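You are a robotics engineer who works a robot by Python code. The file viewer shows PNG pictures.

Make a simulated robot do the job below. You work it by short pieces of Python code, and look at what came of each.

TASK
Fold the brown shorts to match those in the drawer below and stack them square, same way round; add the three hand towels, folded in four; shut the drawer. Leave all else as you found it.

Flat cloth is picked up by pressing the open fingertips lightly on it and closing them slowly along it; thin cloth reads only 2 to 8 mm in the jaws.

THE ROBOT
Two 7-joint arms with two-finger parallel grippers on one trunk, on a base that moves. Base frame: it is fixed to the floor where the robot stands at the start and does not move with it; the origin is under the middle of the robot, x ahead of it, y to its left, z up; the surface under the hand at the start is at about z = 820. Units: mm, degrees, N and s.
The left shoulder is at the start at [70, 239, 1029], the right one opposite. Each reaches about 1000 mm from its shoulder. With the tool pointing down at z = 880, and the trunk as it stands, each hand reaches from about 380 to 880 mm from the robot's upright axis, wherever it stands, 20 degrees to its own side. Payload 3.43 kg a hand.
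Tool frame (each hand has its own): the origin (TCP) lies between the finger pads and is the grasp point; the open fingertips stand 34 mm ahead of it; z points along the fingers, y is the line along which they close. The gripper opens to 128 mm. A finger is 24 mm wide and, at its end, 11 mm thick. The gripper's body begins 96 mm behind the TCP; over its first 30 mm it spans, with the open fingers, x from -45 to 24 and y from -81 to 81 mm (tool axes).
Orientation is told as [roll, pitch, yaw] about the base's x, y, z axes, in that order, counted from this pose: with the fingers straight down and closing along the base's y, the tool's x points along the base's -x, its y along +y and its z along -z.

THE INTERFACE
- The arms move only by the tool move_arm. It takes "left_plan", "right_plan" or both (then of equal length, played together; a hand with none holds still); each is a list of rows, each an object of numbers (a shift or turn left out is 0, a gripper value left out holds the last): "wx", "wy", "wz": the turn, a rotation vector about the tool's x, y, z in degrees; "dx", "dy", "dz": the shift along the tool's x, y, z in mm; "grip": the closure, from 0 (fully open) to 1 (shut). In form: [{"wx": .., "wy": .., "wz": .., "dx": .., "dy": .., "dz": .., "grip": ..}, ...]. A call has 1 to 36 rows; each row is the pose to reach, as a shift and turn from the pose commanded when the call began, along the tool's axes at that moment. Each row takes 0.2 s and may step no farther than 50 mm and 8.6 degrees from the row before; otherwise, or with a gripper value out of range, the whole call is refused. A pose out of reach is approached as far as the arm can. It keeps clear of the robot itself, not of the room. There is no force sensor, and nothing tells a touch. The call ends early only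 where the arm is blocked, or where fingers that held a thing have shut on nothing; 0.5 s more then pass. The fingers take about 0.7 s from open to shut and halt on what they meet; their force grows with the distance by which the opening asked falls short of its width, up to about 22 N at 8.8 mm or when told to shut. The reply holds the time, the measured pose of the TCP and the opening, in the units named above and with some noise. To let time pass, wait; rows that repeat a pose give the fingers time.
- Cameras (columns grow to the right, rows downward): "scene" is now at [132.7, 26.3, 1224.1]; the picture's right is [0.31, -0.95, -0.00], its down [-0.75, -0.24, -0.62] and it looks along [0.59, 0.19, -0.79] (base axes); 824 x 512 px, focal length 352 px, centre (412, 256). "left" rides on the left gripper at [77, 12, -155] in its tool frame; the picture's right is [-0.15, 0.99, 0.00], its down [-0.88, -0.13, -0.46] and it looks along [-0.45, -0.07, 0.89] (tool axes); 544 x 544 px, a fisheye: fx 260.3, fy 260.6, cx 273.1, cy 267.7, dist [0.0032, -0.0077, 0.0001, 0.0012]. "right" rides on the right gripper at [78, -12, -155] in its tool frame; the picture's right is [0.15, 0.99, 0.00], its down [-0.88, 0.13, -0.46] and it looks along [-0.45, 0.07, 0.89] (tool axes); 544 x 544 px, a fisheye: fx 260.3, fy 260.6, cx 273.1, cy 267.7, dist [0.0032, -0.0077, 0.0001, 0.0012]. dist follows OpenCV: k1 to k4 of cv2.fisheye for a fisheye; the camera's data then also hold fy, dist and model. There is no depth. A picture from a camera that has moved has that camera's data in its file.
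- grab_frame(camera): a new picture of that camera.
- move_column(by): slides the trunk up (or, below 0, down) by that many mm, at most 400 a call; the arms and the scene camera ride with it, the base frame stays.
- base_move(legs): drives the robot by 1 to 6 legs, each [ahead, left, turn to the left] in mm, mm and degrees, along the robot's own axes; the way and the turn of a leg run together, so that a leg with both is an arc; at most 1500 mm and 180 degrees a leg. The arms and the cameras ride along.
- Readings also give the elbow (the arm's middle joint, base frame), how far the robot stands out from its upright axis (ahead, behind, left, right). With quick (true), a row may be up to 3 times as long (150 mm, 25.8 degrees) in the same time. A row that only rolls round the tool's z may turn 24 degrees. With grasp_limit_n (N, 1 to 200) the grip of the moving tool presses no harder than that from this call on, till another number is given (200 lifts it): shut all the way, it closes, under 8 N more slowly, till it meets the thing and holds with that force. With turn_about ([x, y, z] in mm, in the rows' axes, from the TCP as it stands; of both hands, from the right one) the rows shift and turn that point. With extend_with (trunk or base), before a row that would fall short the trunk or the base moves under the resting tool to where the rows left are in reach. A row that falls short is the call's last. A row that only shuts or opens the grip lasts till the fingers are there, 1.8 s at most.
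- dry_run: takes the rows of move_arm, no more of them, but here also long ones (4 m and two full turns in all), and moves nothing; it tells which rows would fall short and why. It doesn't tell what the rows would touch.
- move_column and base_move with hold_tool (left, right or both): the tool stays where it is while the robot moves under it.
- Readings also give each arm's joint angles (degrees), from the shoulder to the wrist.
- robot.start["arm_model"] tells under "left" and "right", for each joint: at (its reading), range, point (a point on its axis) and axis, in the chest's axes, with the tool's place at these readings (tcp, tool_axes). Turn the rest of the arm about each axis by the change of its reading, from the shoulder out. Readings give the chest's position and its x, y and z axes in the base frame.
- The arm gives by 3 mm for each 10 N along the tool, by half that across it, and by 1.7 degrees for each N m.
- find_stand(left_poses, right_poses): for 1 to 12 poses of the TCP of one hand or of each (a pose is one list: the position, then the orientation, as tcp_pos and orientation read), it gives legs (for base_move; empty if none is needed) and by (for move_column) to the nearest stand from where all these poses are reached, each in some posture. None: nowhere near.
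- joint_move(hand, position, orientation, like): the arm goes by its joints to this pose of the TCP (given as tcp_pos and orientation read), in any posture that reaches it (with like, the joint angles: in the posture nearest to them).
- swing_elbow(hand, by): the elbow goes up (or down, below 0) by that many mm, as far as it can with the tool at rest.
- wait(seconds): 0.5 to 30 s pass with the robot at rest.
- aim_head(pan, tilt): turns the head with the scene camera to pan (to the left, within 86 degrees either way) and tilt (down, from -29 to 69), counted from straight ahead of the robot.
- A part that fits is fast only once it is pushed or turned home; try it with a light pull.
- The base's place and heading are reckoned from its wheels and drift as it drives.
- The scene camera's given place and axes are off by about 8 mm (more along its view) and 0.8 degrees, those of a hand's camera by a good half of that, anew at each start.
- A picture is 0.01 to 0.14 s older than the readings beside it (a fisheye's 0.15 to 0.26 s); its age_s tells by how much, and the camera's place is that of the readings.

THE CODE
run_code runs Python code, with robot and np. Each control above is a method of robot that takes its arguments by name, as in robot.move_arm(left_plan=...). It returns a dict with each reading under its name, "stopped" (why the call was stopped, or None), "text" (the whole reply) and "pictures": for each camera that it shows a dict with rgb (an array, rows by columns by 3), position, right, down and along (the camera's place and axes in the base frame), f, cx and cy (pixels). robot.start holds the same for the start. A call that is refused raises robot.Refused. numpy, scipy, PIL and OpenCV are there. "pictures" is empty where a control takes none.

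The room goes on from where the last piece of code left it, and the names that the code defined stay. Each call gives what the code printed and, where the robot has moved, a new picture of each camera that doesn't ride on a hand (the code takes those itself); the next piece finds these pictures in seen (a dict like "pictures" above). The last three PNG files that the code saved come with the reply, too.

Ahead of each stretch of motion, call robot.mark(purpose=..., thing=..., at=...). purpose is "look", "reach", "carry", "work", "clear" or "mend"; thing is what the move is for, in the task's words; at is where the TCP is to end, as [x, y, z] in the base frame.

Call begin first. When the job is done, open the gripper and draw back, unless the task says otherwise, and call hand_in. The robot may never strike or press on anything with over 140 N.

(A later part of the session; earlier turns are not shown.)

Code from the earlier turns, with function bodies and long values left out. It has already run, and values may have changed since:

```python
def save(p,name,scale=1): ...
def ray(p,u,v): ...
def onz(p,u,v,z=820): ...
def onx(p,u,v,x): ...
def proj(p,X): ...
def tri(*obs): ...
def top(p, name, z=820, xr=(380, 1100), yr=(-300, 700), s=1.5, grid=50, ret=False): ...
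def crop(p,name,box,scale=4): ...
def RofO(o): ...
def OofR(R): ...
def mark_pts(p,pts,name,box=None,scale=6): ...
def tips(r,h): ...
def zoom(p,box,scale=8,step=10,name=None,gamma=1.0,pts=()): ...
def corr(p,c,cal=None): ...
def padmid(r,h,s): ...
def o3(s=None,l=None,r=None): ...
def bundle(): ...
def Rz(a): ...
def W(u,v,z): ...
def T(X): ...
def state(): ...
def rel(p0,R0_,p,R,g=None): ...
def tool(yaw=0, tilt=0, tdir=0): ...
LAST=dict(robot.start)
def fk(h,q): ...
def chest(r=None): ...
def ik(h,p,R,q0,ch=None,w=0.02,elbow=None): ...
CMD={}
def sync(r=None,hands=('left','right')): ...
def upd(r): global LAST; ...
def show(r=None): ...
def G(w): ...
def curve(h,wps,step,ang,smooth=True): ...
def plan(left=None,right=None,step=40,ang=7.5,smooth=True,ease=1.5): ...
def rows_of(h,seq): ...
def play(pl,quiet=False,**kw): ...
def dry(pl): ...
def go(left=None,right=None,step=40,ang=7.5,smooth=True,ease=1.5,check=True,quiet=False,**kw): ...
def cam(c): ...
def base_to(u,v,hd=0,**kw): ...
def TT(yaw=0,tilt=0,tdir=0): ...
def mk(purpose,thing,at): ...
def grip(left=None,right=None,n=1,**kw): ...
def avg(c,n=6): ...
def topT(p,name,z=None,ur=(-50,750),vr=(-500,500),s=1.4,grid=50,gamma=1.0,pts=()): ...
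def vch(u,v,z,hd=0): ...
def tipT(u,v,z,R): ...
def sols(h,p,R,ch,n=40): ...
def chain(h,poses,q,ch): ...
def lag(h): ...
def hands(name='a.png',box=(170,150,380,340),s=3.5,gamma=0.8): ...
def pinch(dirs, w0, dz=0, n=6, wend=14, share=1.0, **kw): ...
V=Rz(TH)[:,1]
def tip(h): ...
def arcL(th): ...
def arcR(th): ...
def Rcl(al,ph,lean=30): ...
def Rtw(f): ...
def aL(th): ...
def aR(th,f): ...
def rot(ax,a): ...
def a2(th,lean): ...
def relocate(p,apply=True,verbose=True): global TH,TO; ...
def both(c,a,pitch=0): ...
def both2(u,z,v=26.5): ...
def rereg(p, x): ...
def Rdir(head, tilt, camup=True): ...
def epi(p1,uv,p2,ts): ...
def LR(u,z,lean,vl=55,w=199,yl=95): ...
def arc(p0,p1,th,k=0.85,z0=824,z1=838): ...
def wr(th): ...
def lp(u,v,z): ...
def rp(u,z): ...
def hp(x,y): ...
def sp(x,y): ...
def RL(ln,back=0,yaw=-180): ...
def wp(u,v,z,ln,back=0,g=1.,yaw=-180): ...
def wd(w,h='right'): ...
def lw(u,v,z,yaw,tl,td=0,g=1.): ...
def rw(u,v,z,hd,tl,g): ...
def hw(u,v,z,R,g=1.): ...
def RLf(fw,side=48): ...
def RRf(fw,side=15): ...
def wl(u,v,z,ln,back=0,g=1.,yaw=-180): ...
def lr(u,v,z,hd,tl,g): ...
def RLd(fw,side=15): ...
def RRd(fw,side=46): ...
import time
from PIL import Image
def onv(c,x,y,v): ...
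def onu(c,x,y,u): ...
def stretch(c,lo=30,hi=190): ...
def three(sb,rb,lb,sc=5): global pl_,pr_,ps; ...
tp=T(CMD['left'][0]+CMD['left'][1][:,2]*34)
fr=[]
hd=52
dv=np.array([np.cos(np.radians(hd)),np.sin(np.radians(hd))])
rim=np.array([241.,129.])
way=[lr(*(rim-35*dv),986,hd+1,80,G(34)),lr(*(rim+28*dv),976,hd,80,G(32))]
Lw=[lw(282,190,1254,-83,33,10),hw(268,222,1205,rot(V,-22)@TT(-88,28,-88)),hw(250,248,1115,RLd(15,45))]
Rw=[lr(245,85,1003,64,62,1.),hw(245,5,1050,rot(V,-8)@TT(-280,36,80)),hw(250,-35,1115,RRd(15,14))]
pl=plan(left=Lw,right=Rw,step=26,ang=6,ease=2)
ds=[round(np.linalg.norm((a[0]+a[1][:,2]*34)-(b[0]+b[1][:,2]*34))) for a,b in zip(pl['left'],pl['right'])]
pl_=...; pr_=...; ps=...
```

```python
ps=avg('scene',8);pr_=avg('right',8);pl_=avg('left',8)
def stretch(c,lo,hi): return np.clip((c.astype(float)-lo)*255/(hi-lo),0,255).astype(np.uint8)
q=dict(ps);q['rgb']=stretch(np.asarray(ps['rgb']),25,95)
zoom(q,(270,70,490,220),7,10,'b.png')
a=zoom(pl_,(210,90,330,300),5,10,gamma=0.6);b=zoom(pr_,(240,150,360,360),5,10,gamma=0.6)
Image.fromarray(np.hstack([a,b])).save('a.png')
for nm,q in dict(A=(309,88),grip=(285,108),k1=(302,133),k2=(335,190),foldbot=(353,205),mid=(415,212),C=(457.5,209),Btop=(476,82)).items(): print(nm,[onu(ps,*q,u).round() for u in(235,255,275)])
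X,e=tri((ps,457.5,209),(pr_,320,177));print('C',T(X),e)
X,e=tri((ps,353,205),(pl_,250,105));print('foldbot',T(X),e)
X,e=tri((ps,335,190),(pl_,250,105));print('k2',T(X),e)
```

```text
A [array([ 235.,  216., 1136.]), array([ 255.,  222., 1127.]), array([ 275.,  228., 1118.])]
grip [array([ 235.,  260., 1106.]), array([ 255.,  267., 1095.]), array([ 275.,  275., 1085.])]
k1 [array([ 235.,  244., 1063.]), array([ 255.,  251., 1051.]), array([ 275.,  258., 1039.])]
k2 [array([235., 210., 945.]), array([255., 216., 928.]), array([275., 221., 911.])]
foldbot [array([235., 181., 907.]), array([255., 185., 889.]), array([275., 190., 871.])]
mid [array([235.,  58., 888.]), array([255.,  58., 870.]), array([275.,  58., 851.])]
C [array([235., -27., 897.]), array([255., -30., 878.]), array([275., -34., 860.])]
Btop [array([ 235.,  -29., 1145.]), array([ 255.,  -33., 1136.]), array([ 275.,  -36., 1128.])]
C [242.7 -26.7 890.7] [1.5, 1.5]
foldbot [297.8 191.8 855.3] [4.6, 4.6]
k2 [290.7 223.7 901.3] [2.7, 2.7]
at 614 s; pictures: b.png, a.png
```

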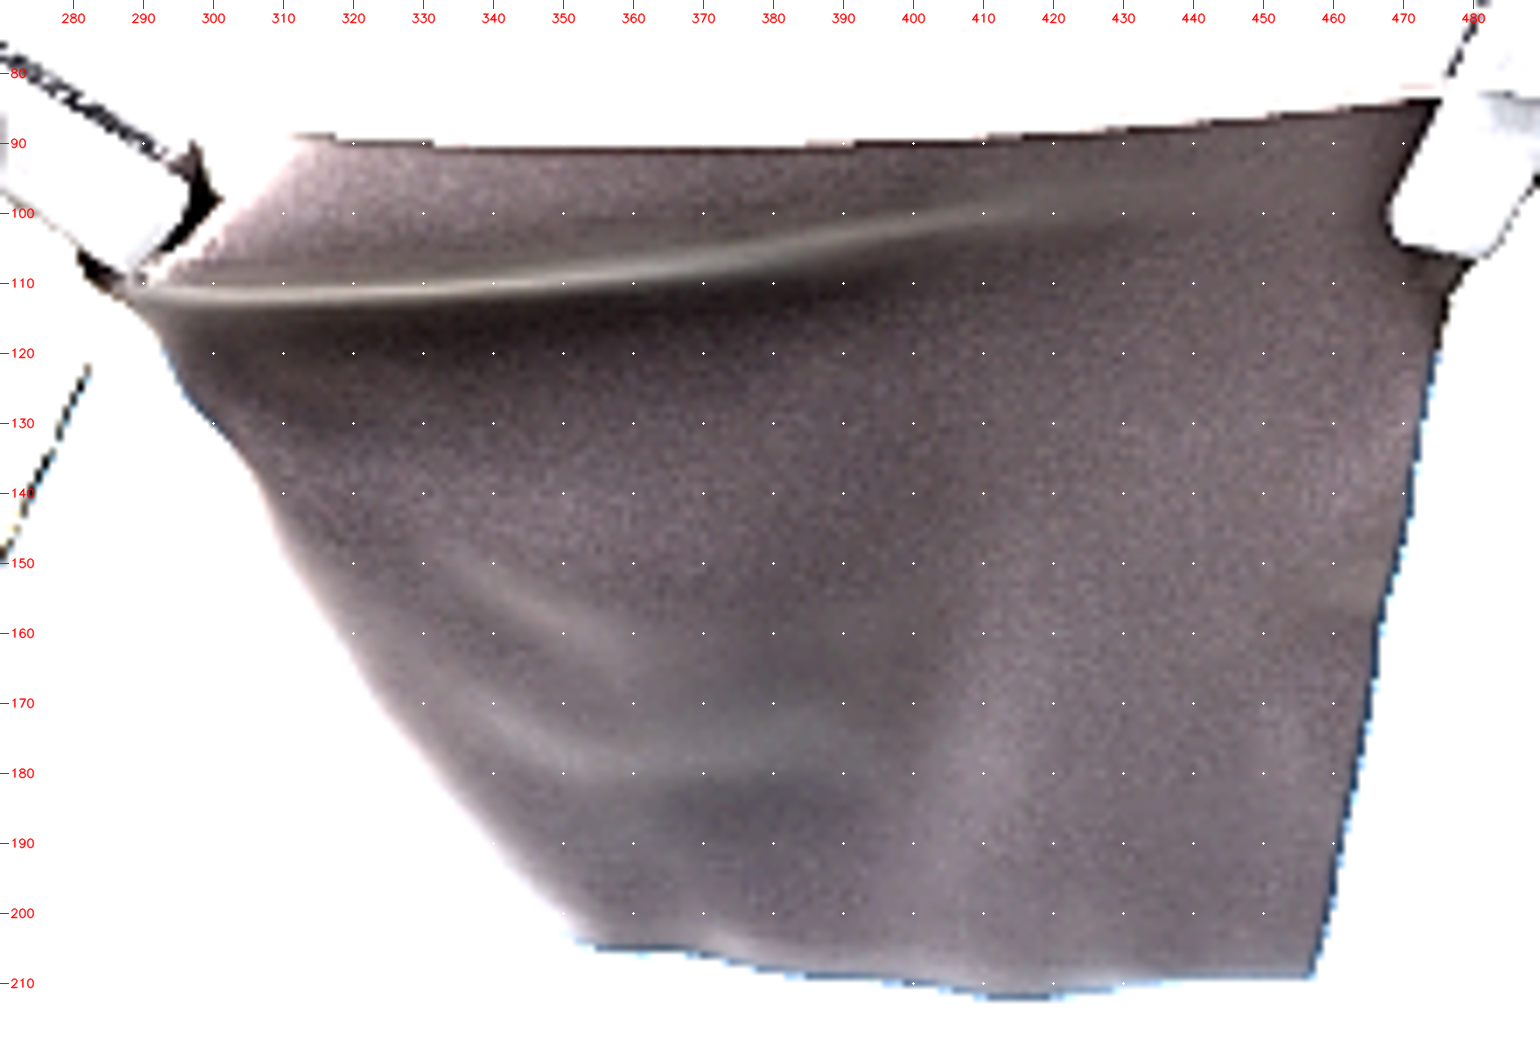

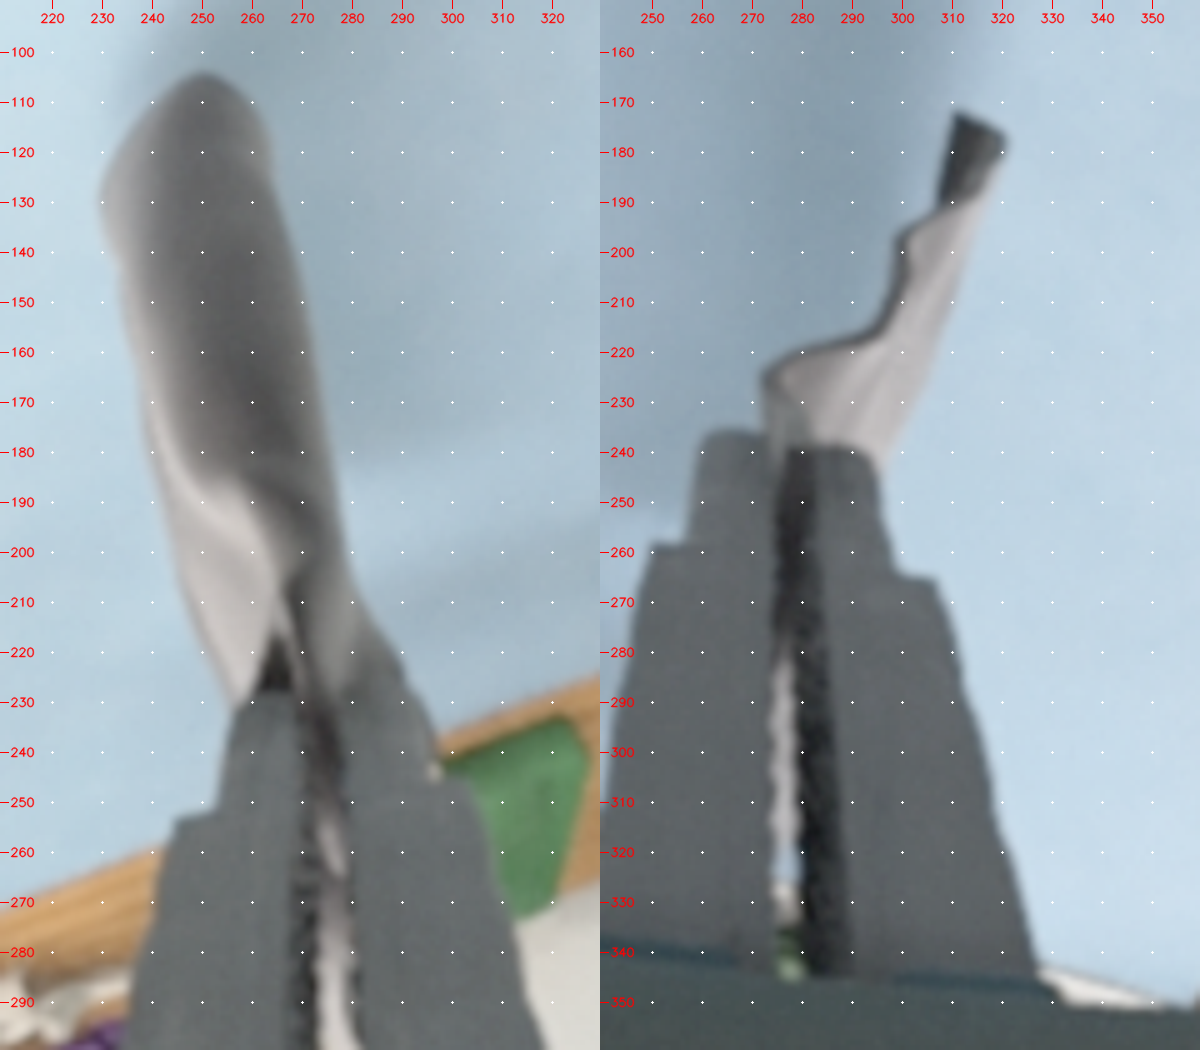

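```python
def RLy(yaw,fw,side): return rot(V,-fw)@TT(yaw,side,-90)
Lw=[hw(250,240,1115,RLy(-45,15,43)),hw(250,238,1118,RLy(20,15,40))]
mk('work','hand towel (grey): untwist the corner',Lw[-1][0])
go(left=Lw,step=20,ang=7,ease=2)
time.sleep(2)
ps=avg('scene',3);pr_=avg('right',3);pl_=avg('left',3)
Image.fromarray(np.hstack([zoom(pl_,(120,60,420,360),2.6,0,gamma=0.6),zoom(pr_,(120,60,420,360),2.6,0,gamma=0.6)])).save('a.png')
zoom(ps,(240,20,520,240),4.4,20,'b.png',gamma=0.5);
```

```text
left T [ 244.   260.5 1142.2] o [-42.2  -1.8  15.2] w 5.2 q [ 122.   48. -118.   92.  139.  -53.   43.] elbowT [ -90.  599. 1330.]
right T [ 242.3  -42.6 1146.6] o [-15.5 -13.5  93.7] w 4.7 q [ 142.   17. -144.   94.  -35.   45.  126.] elbowT [ -80. -286. 1488.]
t 618.3 baseT [-429.3   59.7] 0.4 chest z 1177.3 stopped None
at 621 s; pictures: scene, a.png, b.png
```

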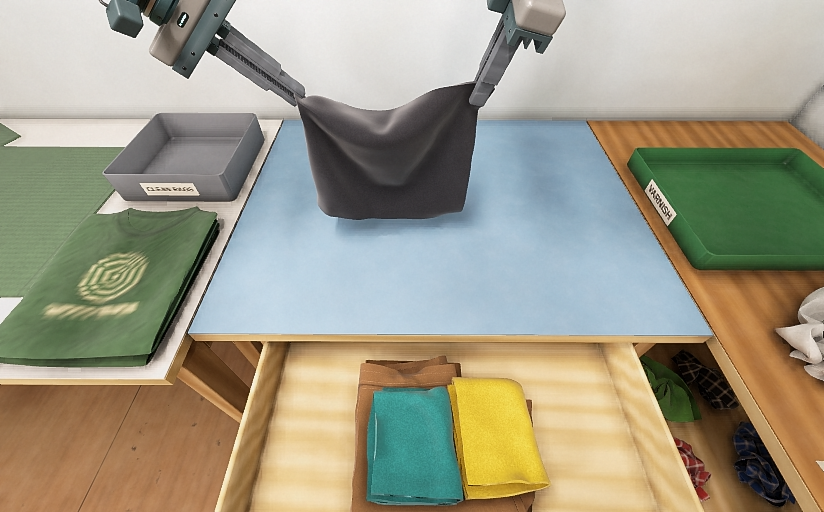

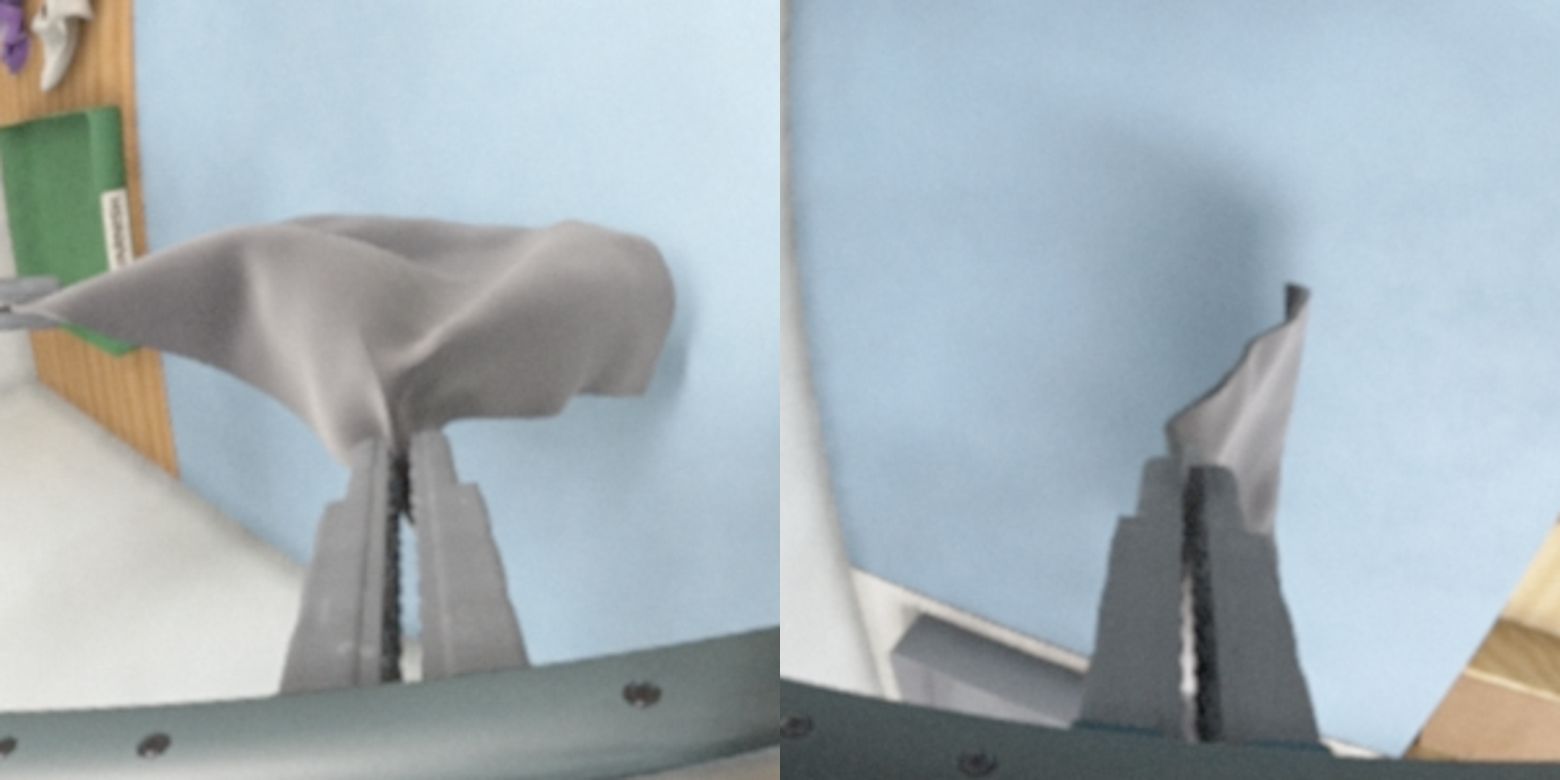

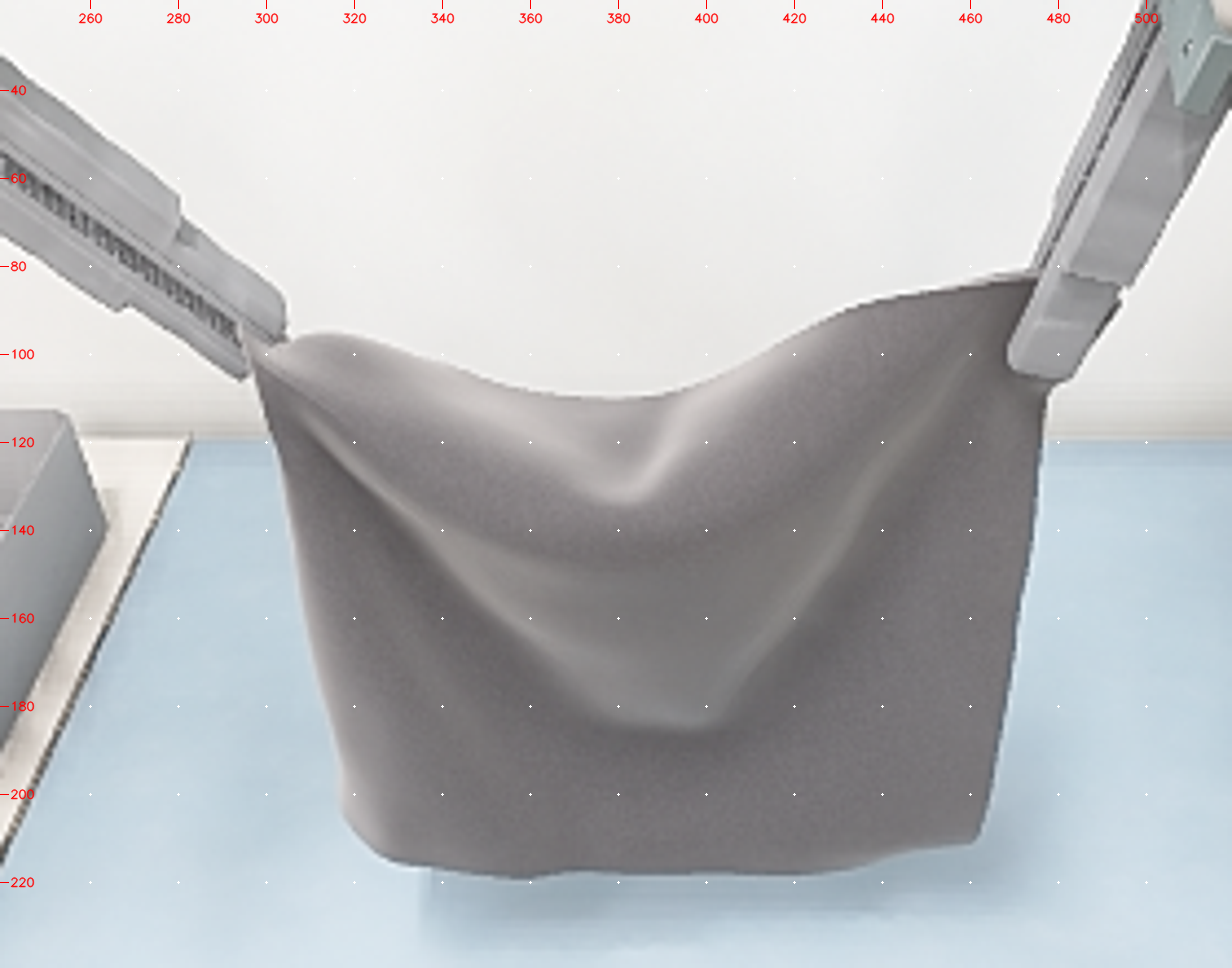

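```python
Lw=[hw(250,250,1119,RLy(55,15,42)),hw(250,266,1122,RLy(90,15,45))]
mk('work','hand towel (grey): spread',Lw[-1][0])
go(left=Lw,step=20,ang=7,ease=2)
time.sleep(2)
ps=avg('scene',3);pr_=avg('right',3);pl_=avg('left',3)
Image.fromarray(np.hstack([zoom(pl_,(120,60,420,360),2.6,0,gamma=0.6),zoom(pr_,(120,60,420,360),2.6,0,gamma=0.6)])).save('a.png')
zoom(ps,(240,20,520,240),4.4,20,'b.png',gamma=0.5);
```

```text
left T [ 245.1  291.5 1144.5] o [-20.6  43.3  75.5] w 5.2 q [ 119.   52. -114.   90.  143.  -56.  106.] elbowT [-100.  619. 1305.]
right T [ 242.5  -42.5 1146.6] o [-15.5 -13.5  93.7] w 4.7 q [ 142.   17. -144.   94.  -35.   45.  126.] elbowT [ -80. -286. 1488.]
t 624.1 baseT [-429.4   59.6] 0.4 chest z 1177.5 stopped None
at 624 s; pictures: scene, a.png, b.png
```

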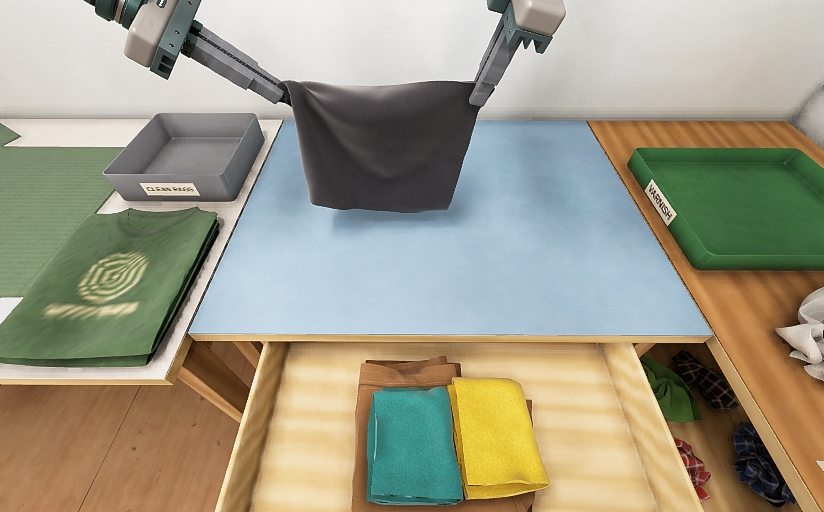

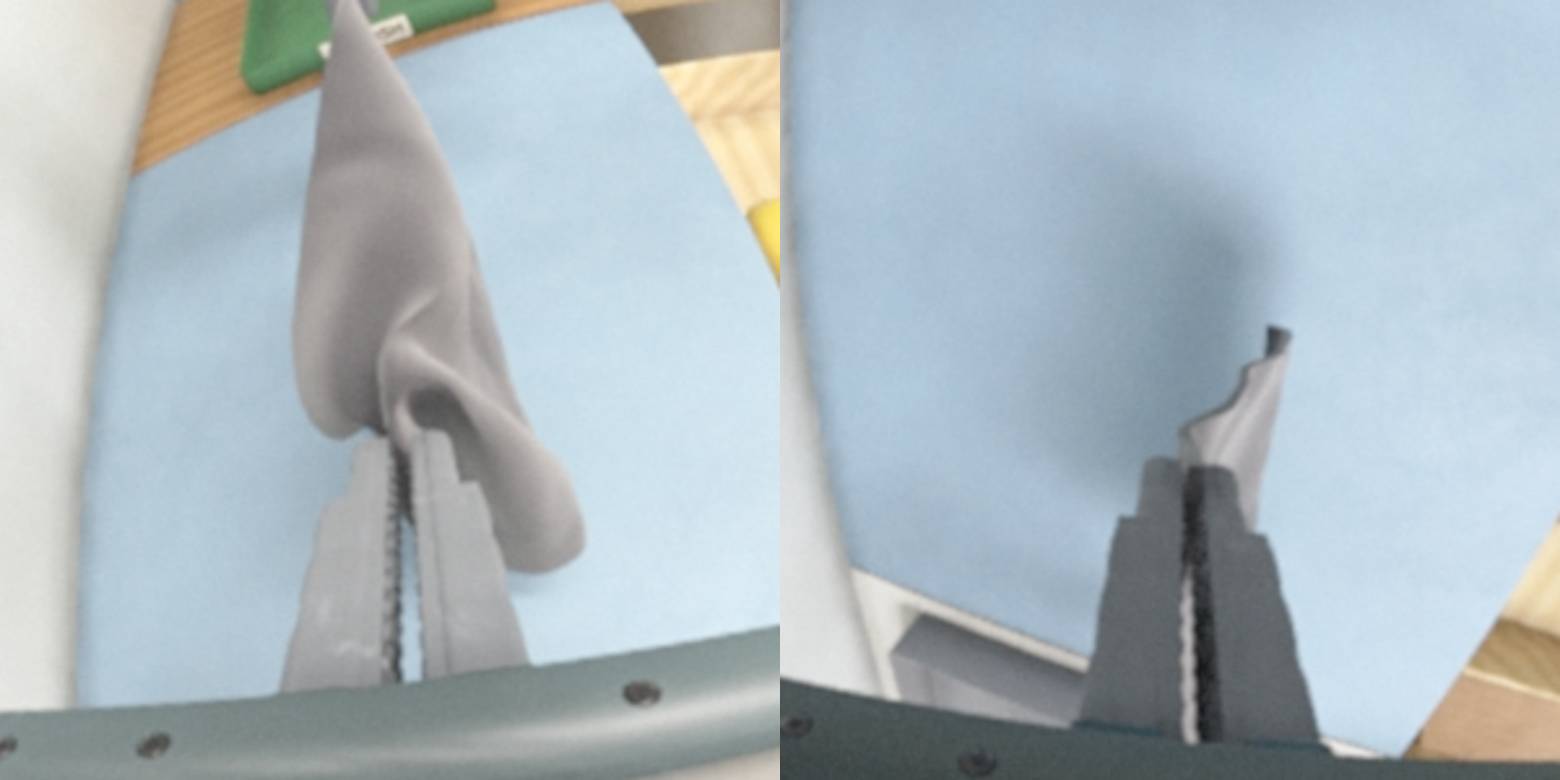

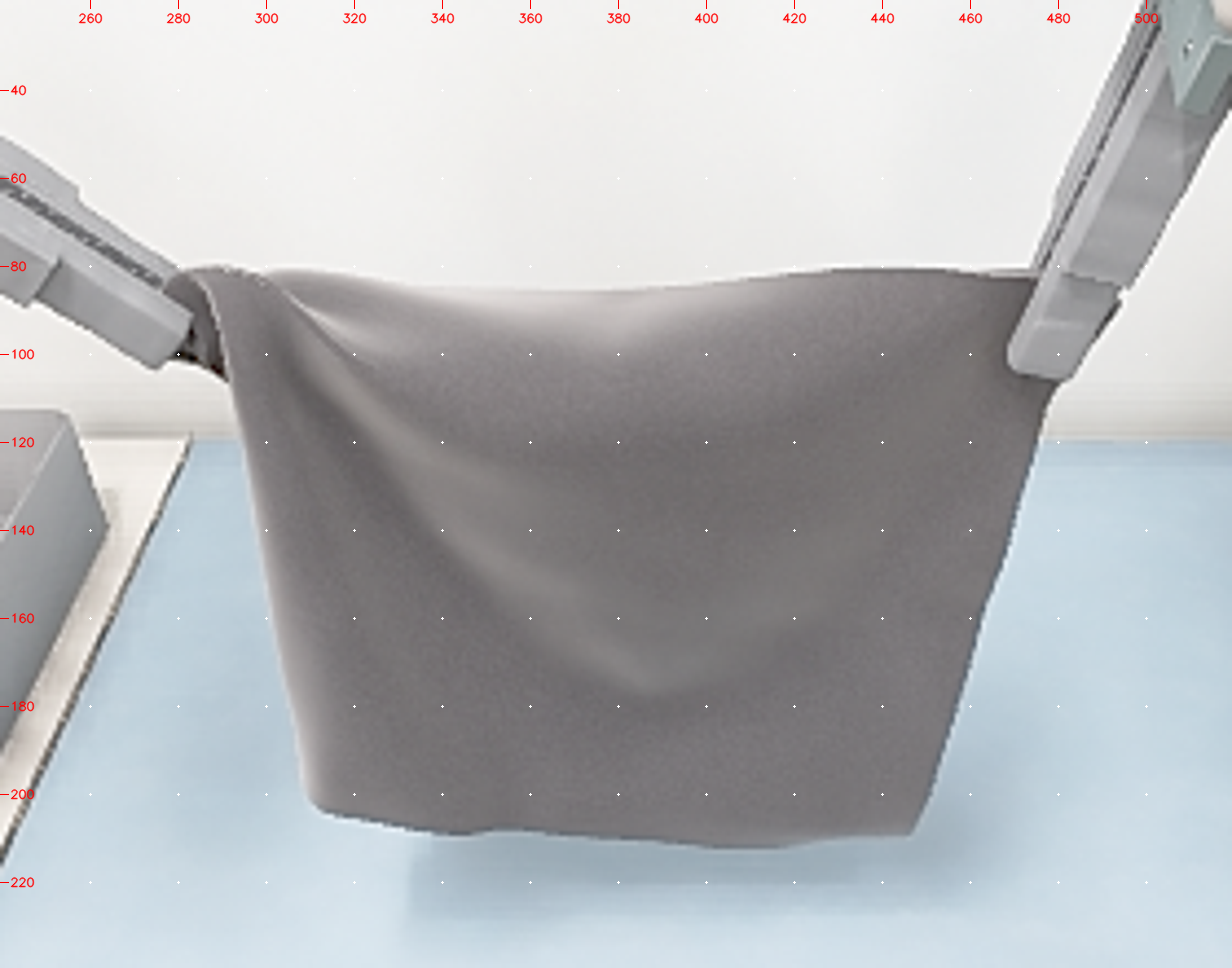

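```python
pl_prev=pl_
ps=avg('scene',10);pl_=avg('left',10)
q=dict(pl_);q['rgb']=stretch(np.asarray(pl_['rgb']),50,190)
zoom(q,(215,120,365,300),6,10,'a.png')
q=dict(ps);q['rgb']=stretch(np.asarray(ps['rgb']),10,130)
zoom(q,(260,65,345,135),14,10,'b.png',gamma=0.8)
for nm,q in dict(botL=(311,203),botR=(447,209),mid=(400,212)).items(): print(nm,[onu(ps,*q,u).round() for u in(215,235,255,275)])
X,e=tri((ps,311,203),(pl_,335,278));print('botL',T(X),e)
X,e=tri((ps,447,209),(pr_,315,187));print('C',T(X),e)
```

```text
botL [array([215., 255., 929.]), array([235., 263., 911.]), array([255., 270., 893.]), array([275., 278., 876.])]
botR [array([215.,  -3., 914.]), array([235.,  -6., 896.]), array([255.,  -8., 878.]), array([275., -11., 859.])]
mid [array([215.,  87., 906.]), array([235.,  88., 888.]), array([255.,  89., 869.]), array([275.,  90., 850.])]
botL [227.9 257.2 919.5] [2.7, 2.7]
C [246.9  -6.2 886.2] [1.4, 1.4]
at 624 s; pictures: a.png, b.png
```

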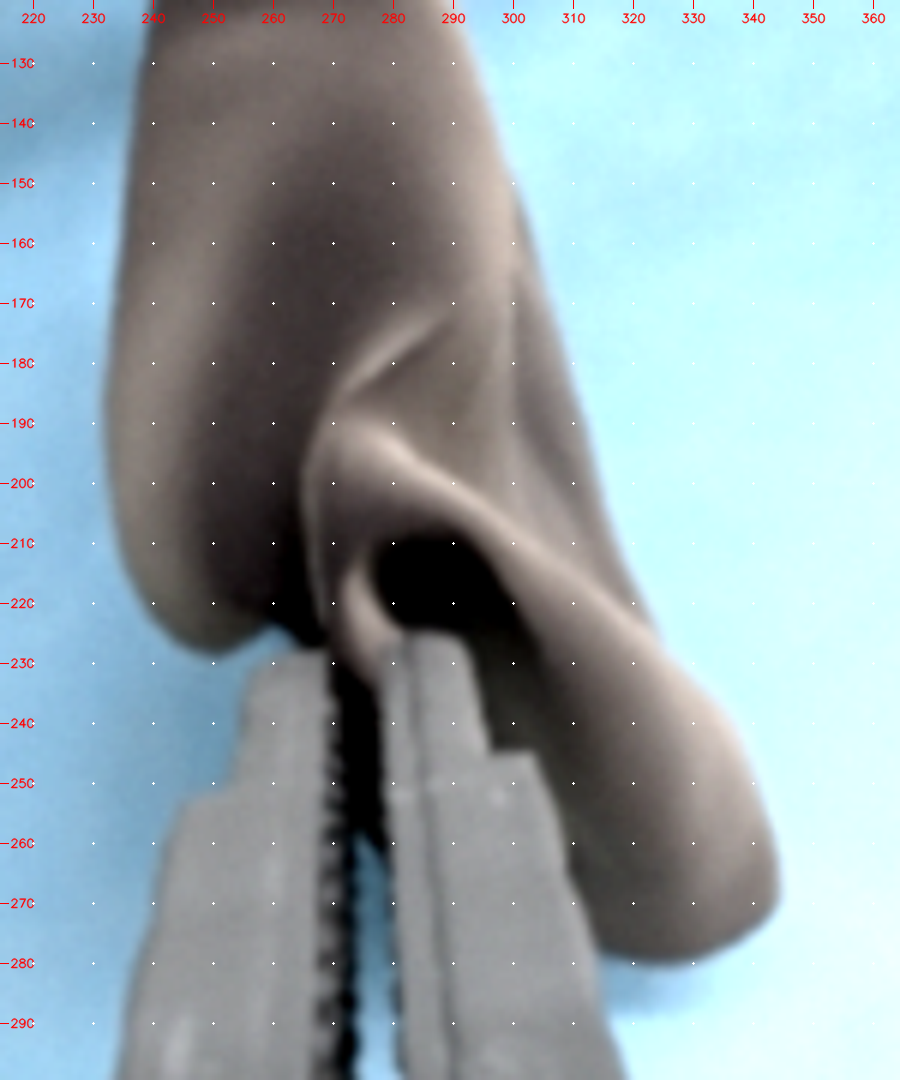

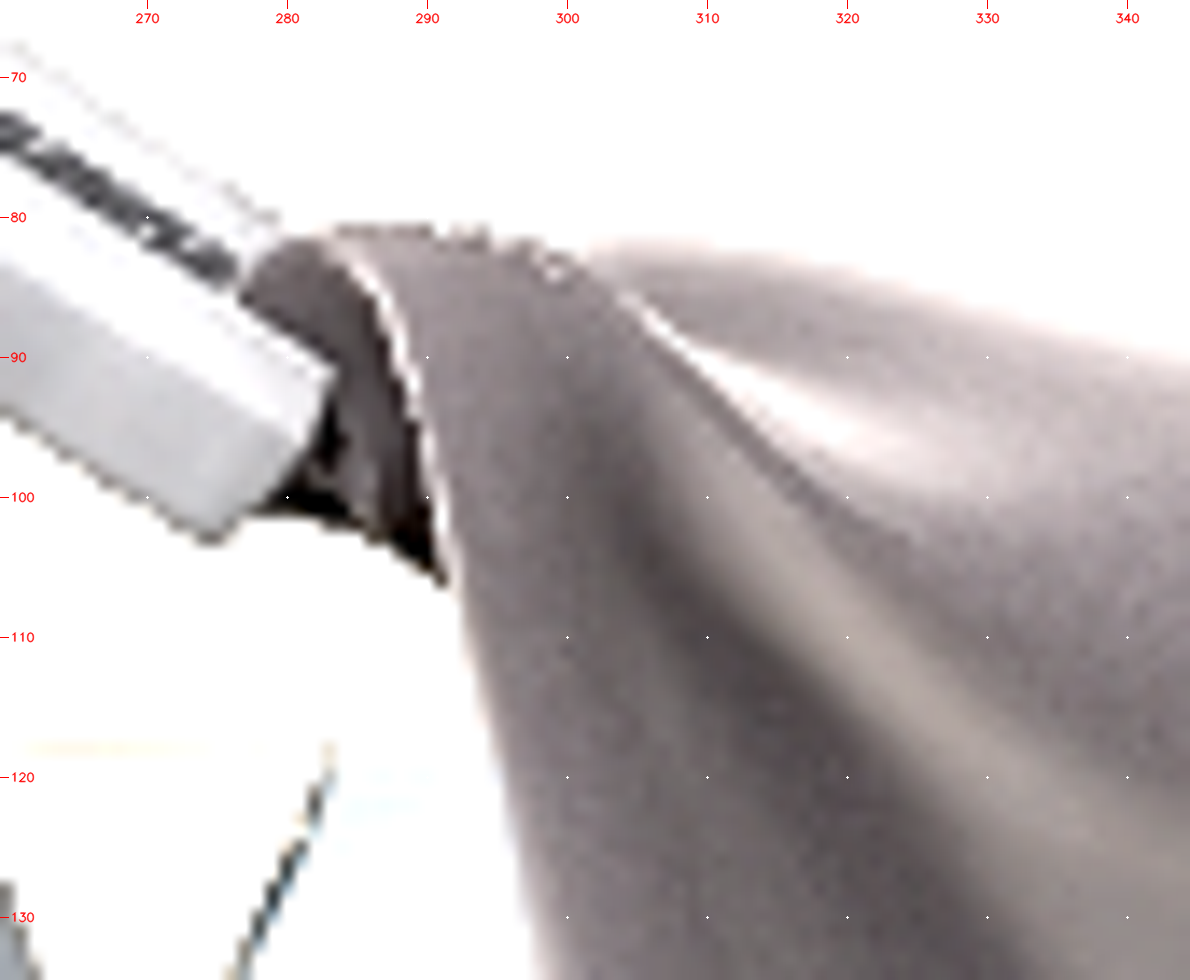

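```python
Lw=[hw(250,272,1124,RLy(50,15,45)),hw(250,280,1126,RLy(15,15,45))]
mk('work','hand towel (grey): spread',Lw[-1][0])
go(left=Lw,step=20,ang=7,ease=2)
time.sleep(2)
ps=avg('scene',3);pr_=avg('right',3);pl_=avg('left',3)
Image.fromarray(np.hstack([zoom(pl_,(120,60,420,360),2.6,0,gamma=0.6),zoom(pr_,(120,60,420,360),2.6,0,gamma=0.6)])).save('a.png')
zoom(ps,(240,20,520,240),4.4,20,'b.png',gamma=0.5);
```

```text
left T [ 244.9  304.6 1147.8] o [-47.1  -4.2  10.6] w 5.2 q [109.  54. -99.  89. 134. -62.  36.] elbowT [ -98.  631. 1263.]
right T [ 242.5  -42.1 1146.5] o [-15.5 -13.5  93.8] w 4.7 q [ 142.   17. -144.   94.  -35.   45.  126.] elbowT [ -80. -286. 1487.]
t 627.4 baseT [-429.4   59.6] 0.4 chest z 1177.2 stopped None
at 628 s; pictures: scene, a.png, b.png
```

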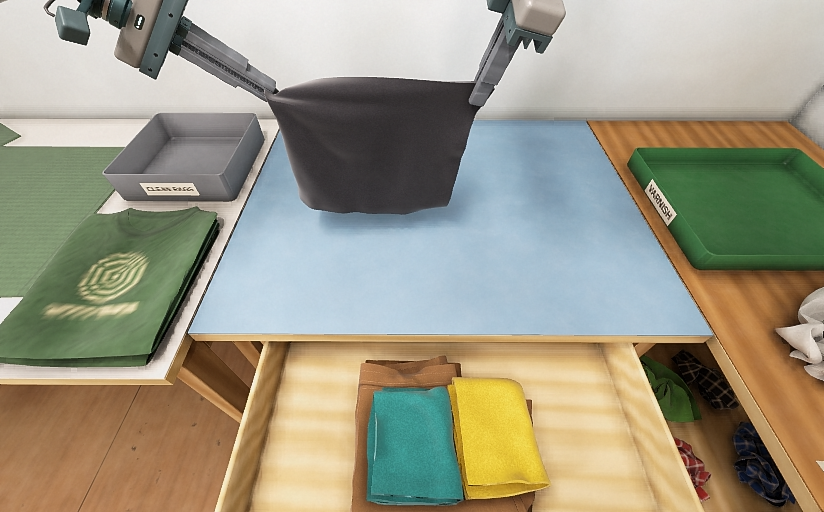

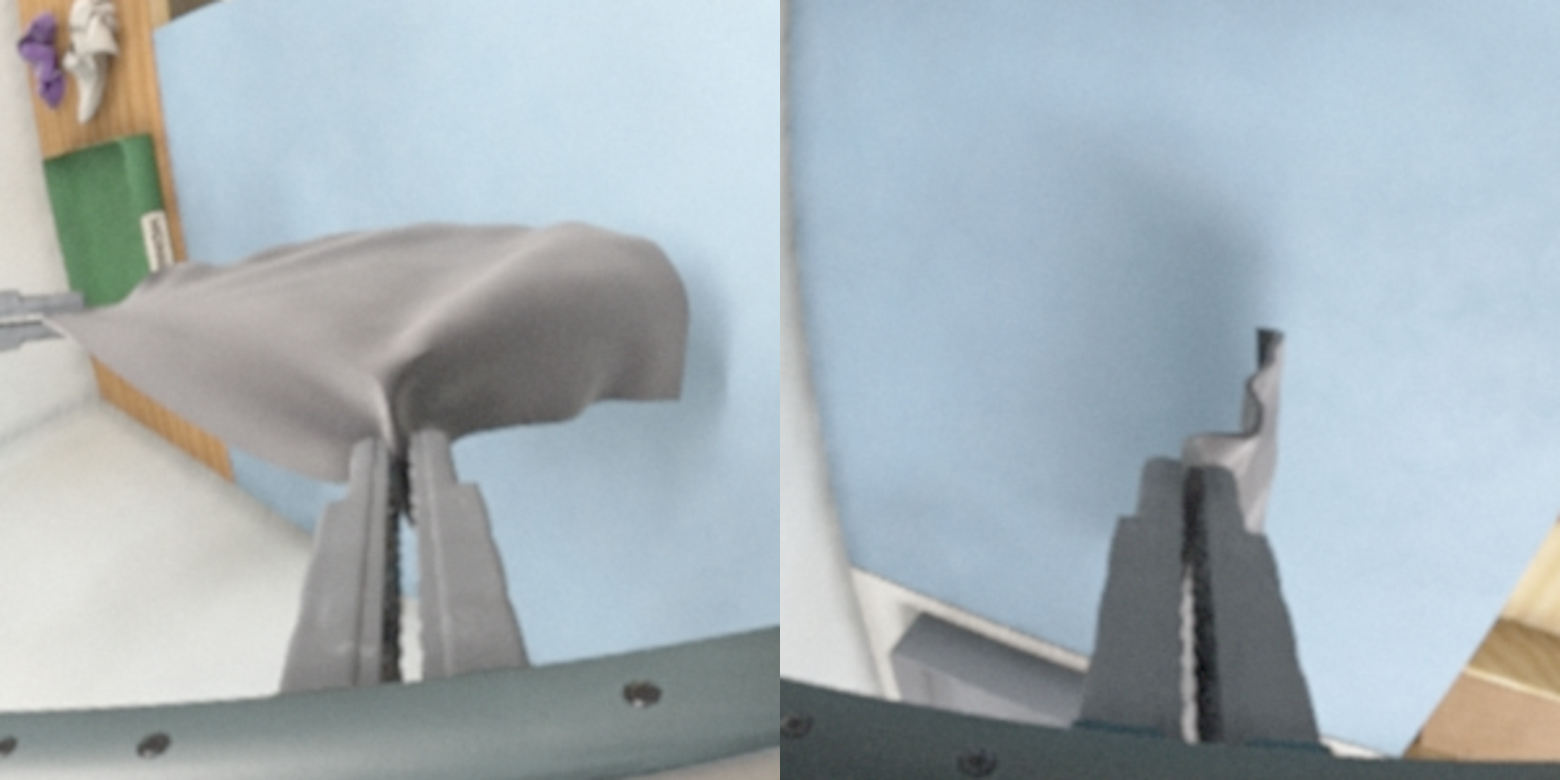

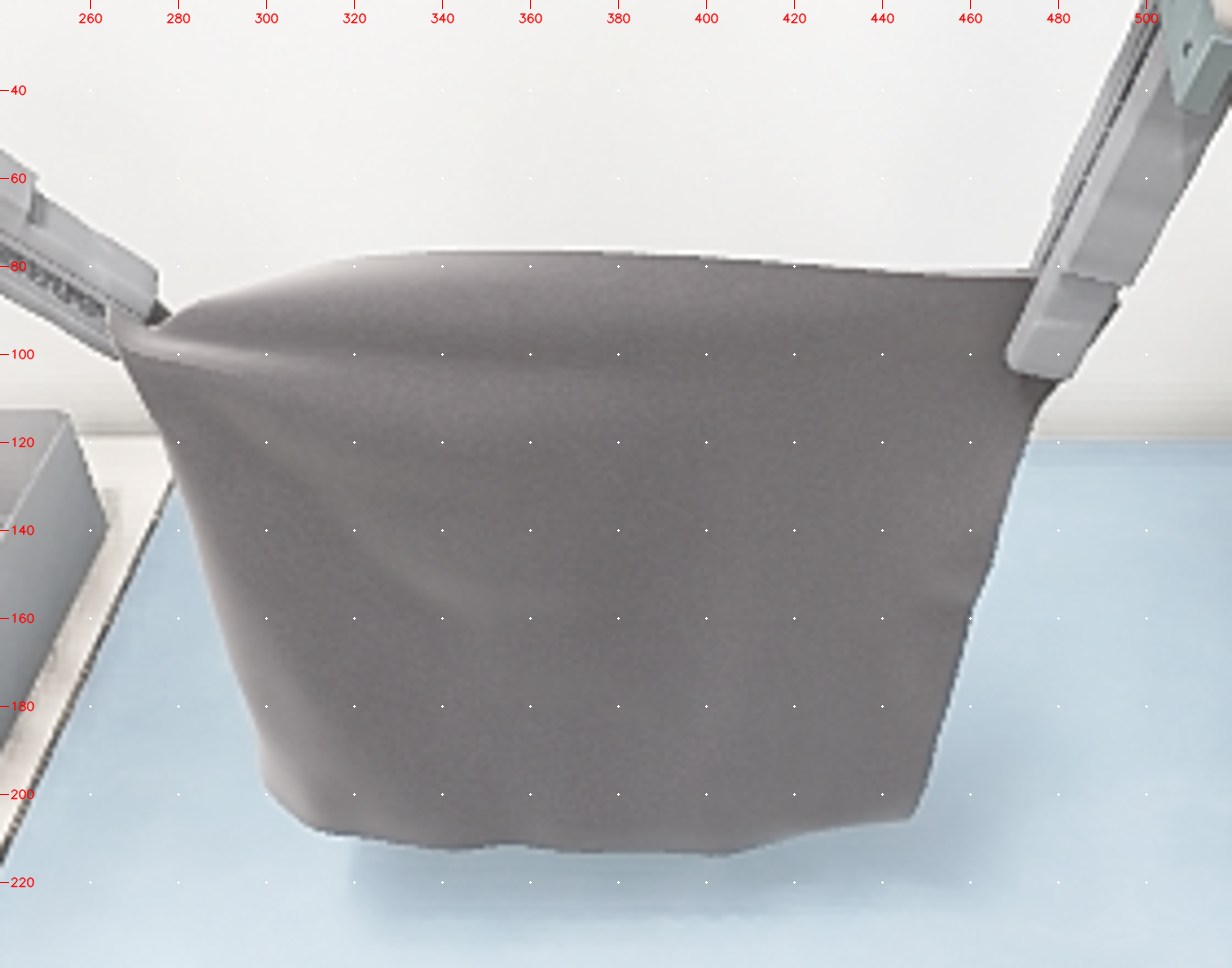

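```python
print('D',[T(onz(pl_,382,214,z)).round() for z in(870,890)],'bin',T(onz(ps,238,200,821)).round(),T(onz(ps,235,175,925)).round())
vL,vR=232,-82
path=[(268,1078,15,11,0.25),(264,1052,15,11,0),(236,1030,14,10,0),(186,992,12,8,0),(146,958,10,6,0),(120,937,8,5,0)]
Lw=[hw(u,vL+48*k,z+dz,RLy(15,f,45)) for u,z,f,dz,k in path];Rw=[hw(u,vR+48*k,z,RRd(f,14)) for u,z,f,dz,k in path]
Lw[0]=hw(268,vL+4,1092,RLy(15,15,45));Rw[0]=hw(268,vR+4,1081,RRd(15,14))
print([wd(w,'left') for w in Lw],[wd(w) for w in Rw])
mk('work','hand towel (grey): first fold',Rw[-1][0])
go(left=Lw,right=Rw,step=16,ang=5,ease=2)
time.sleep(0.5)
ps=avg('scene',3);pr_=avg('right',3);pl_=avg('left',3)
Image.fromarray(np.hstack([zoom(pl_,(120,60,420,360),2.6,20,gamma=0.6),zoom(pr_,(120,60,420,360),2.6,20,gamma=0.6)])).save('a.png')
zoom(ps,(270,150,550,310),5,20,'b.png',gamma=0.5);
```

```text
D [array([326., 263., 870.]), array([316., 271., 890.])] bin [346. 477. 821.] [305. 430. 925.]
[597, 589, 564, 521, 490, 474] [577, 567, 540, 494, 461, 444]
left T [117.4 256.2 965.5] o [-45.6   2.8  10.3] w 5.2 q [  99.   62. -110.  116.  121.  -41.   46.] elbowT [-134.  666. 1204.]
right T [116.4 -89.8 969.7] o [ -8.2 -13.6  91.9] w 4.7 q [ 122.   38. -129.  121.  -81.   47.  163.] elbowT [ -47. -424. 1346.]
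t 633.1 baseT [-429.3   59.7] 0.4 chest z 1177.2 stopped None
at 633 s; pictures: scene, a.png, b.png
```

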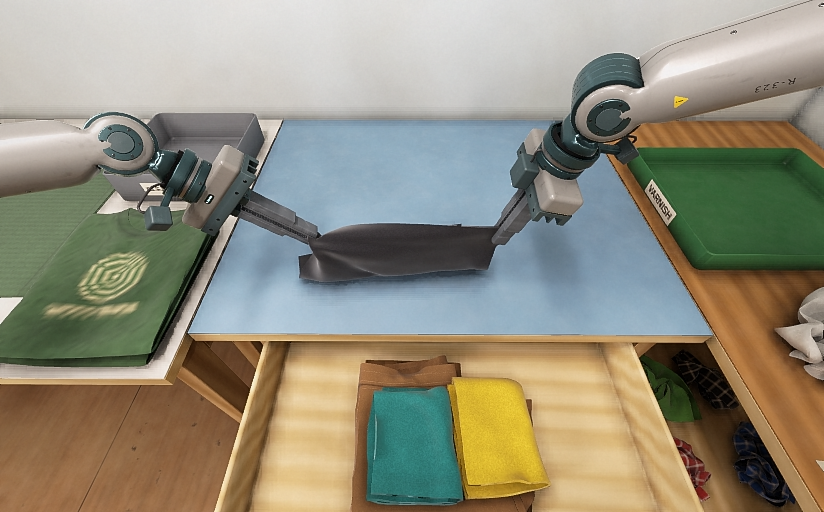

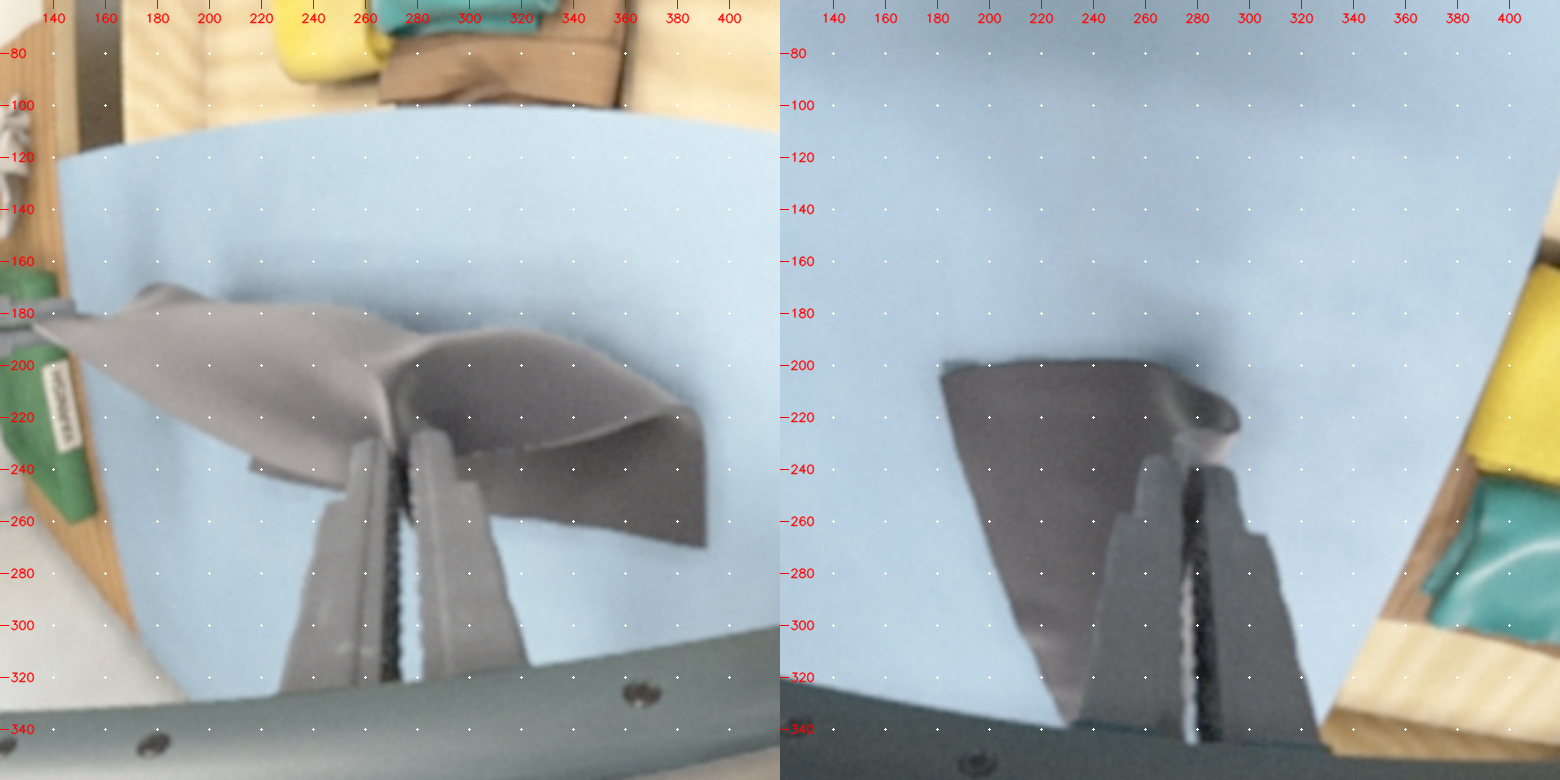

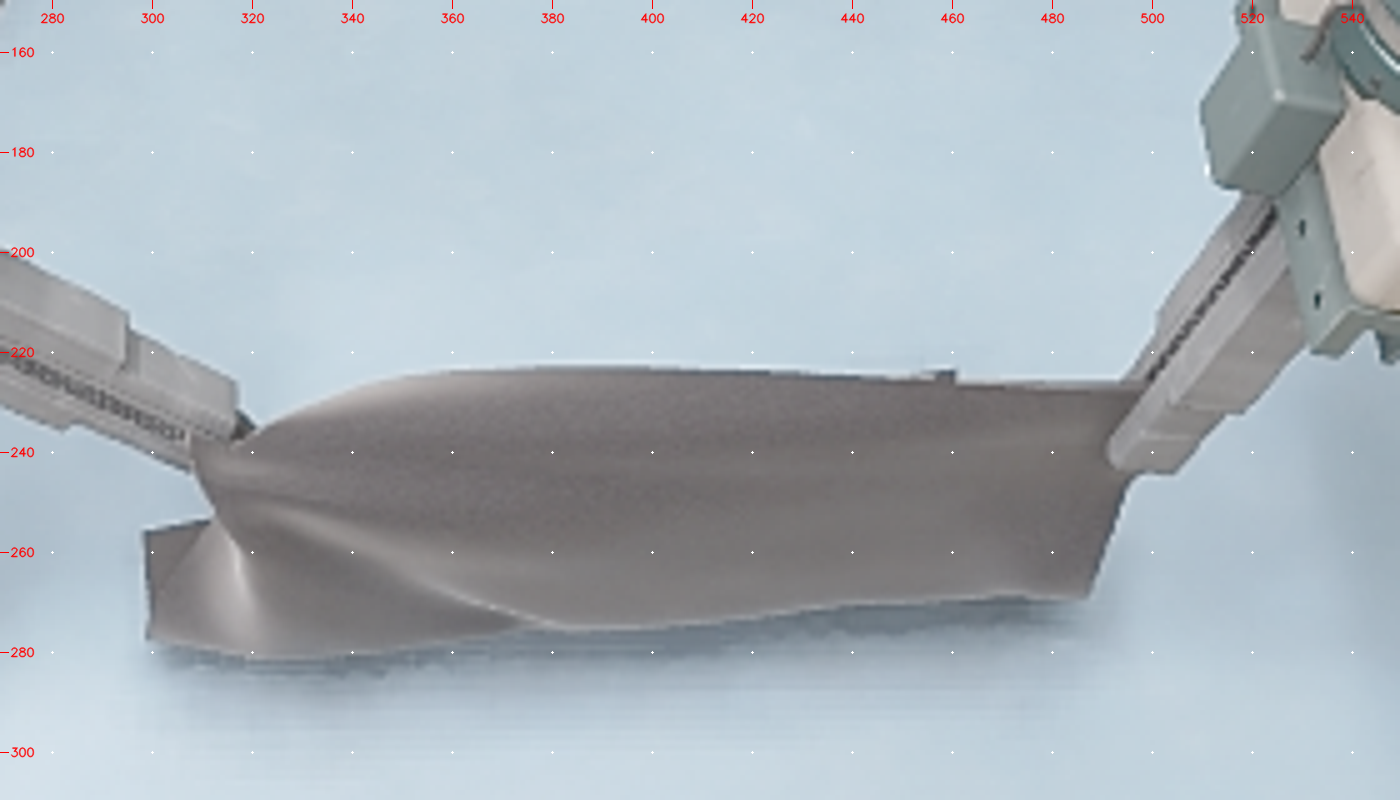

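```python
D=T(onz(ps,298.5,255.7,823));D2=T(onz(pl_,391,270.5,823));C=T(onz(ps,460.5,223.7,823));C2=T(onz(pr_,182,199,823));C3=T(onz(pl_,215.5,240,823))
print(D,D2,C,C2,C3,np.linalg.norm(D-C),np.degrees(np.arctan2(C[0]-D[0],D[1]-C[1])))
print('left edge',[T(onz(pl_,*q,824)).round() for q in[(391,250),(390,230),(385,217)]],T(onz(ps,299,277,826)).round())
print('right edge',[T(onz(pr_,*q,824)).round() for q in[(220,198),(250,198),(265,199)]])
print('hem R',[T(onz(pr_,*q,823)).round() for q in[(190,235),(205,285),(228,335)]],'hem L',[T(onz(pl_,*q,823)).round() for q in[(350,263),(310,258),(250,248)]])
a=topT(pr_,None,z=823,ur=(50,330),vr=(-150,330),s=2,gamma=0.6);b=topT(pl_,None,z=823,ur=(50,330),vr=(-150,330),s=2,gamma=0.6)
Image.fromarray(np.vstack([a,b])).save('a.png')
```

```text
[173.3 295.9 823. ] [171.9 293.9 823. ] [266.5 -43.5 823. ] [260.2 -47.4 823. ] [266.6 -59.6 823. ] 352.00910293031745 15.35688876981746
left edge [array([148., 288., 824.]), array([128., 281., 824.]), array([116., 273., 824.])] [117. 282. 826.]
right edge [array([206., -59., 824.]), array([168., -66., 824.]), array([150., -69., 824.])]
hem R [array([250.,   8., 823.]), array([230., 103., 823.]), array([188., 231., 823.])] hem L [array([186., 242., 823.]), array([206., 181., 823.]), array([241.,  53., 823.])]
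at 633 s; pictures: a.png
```

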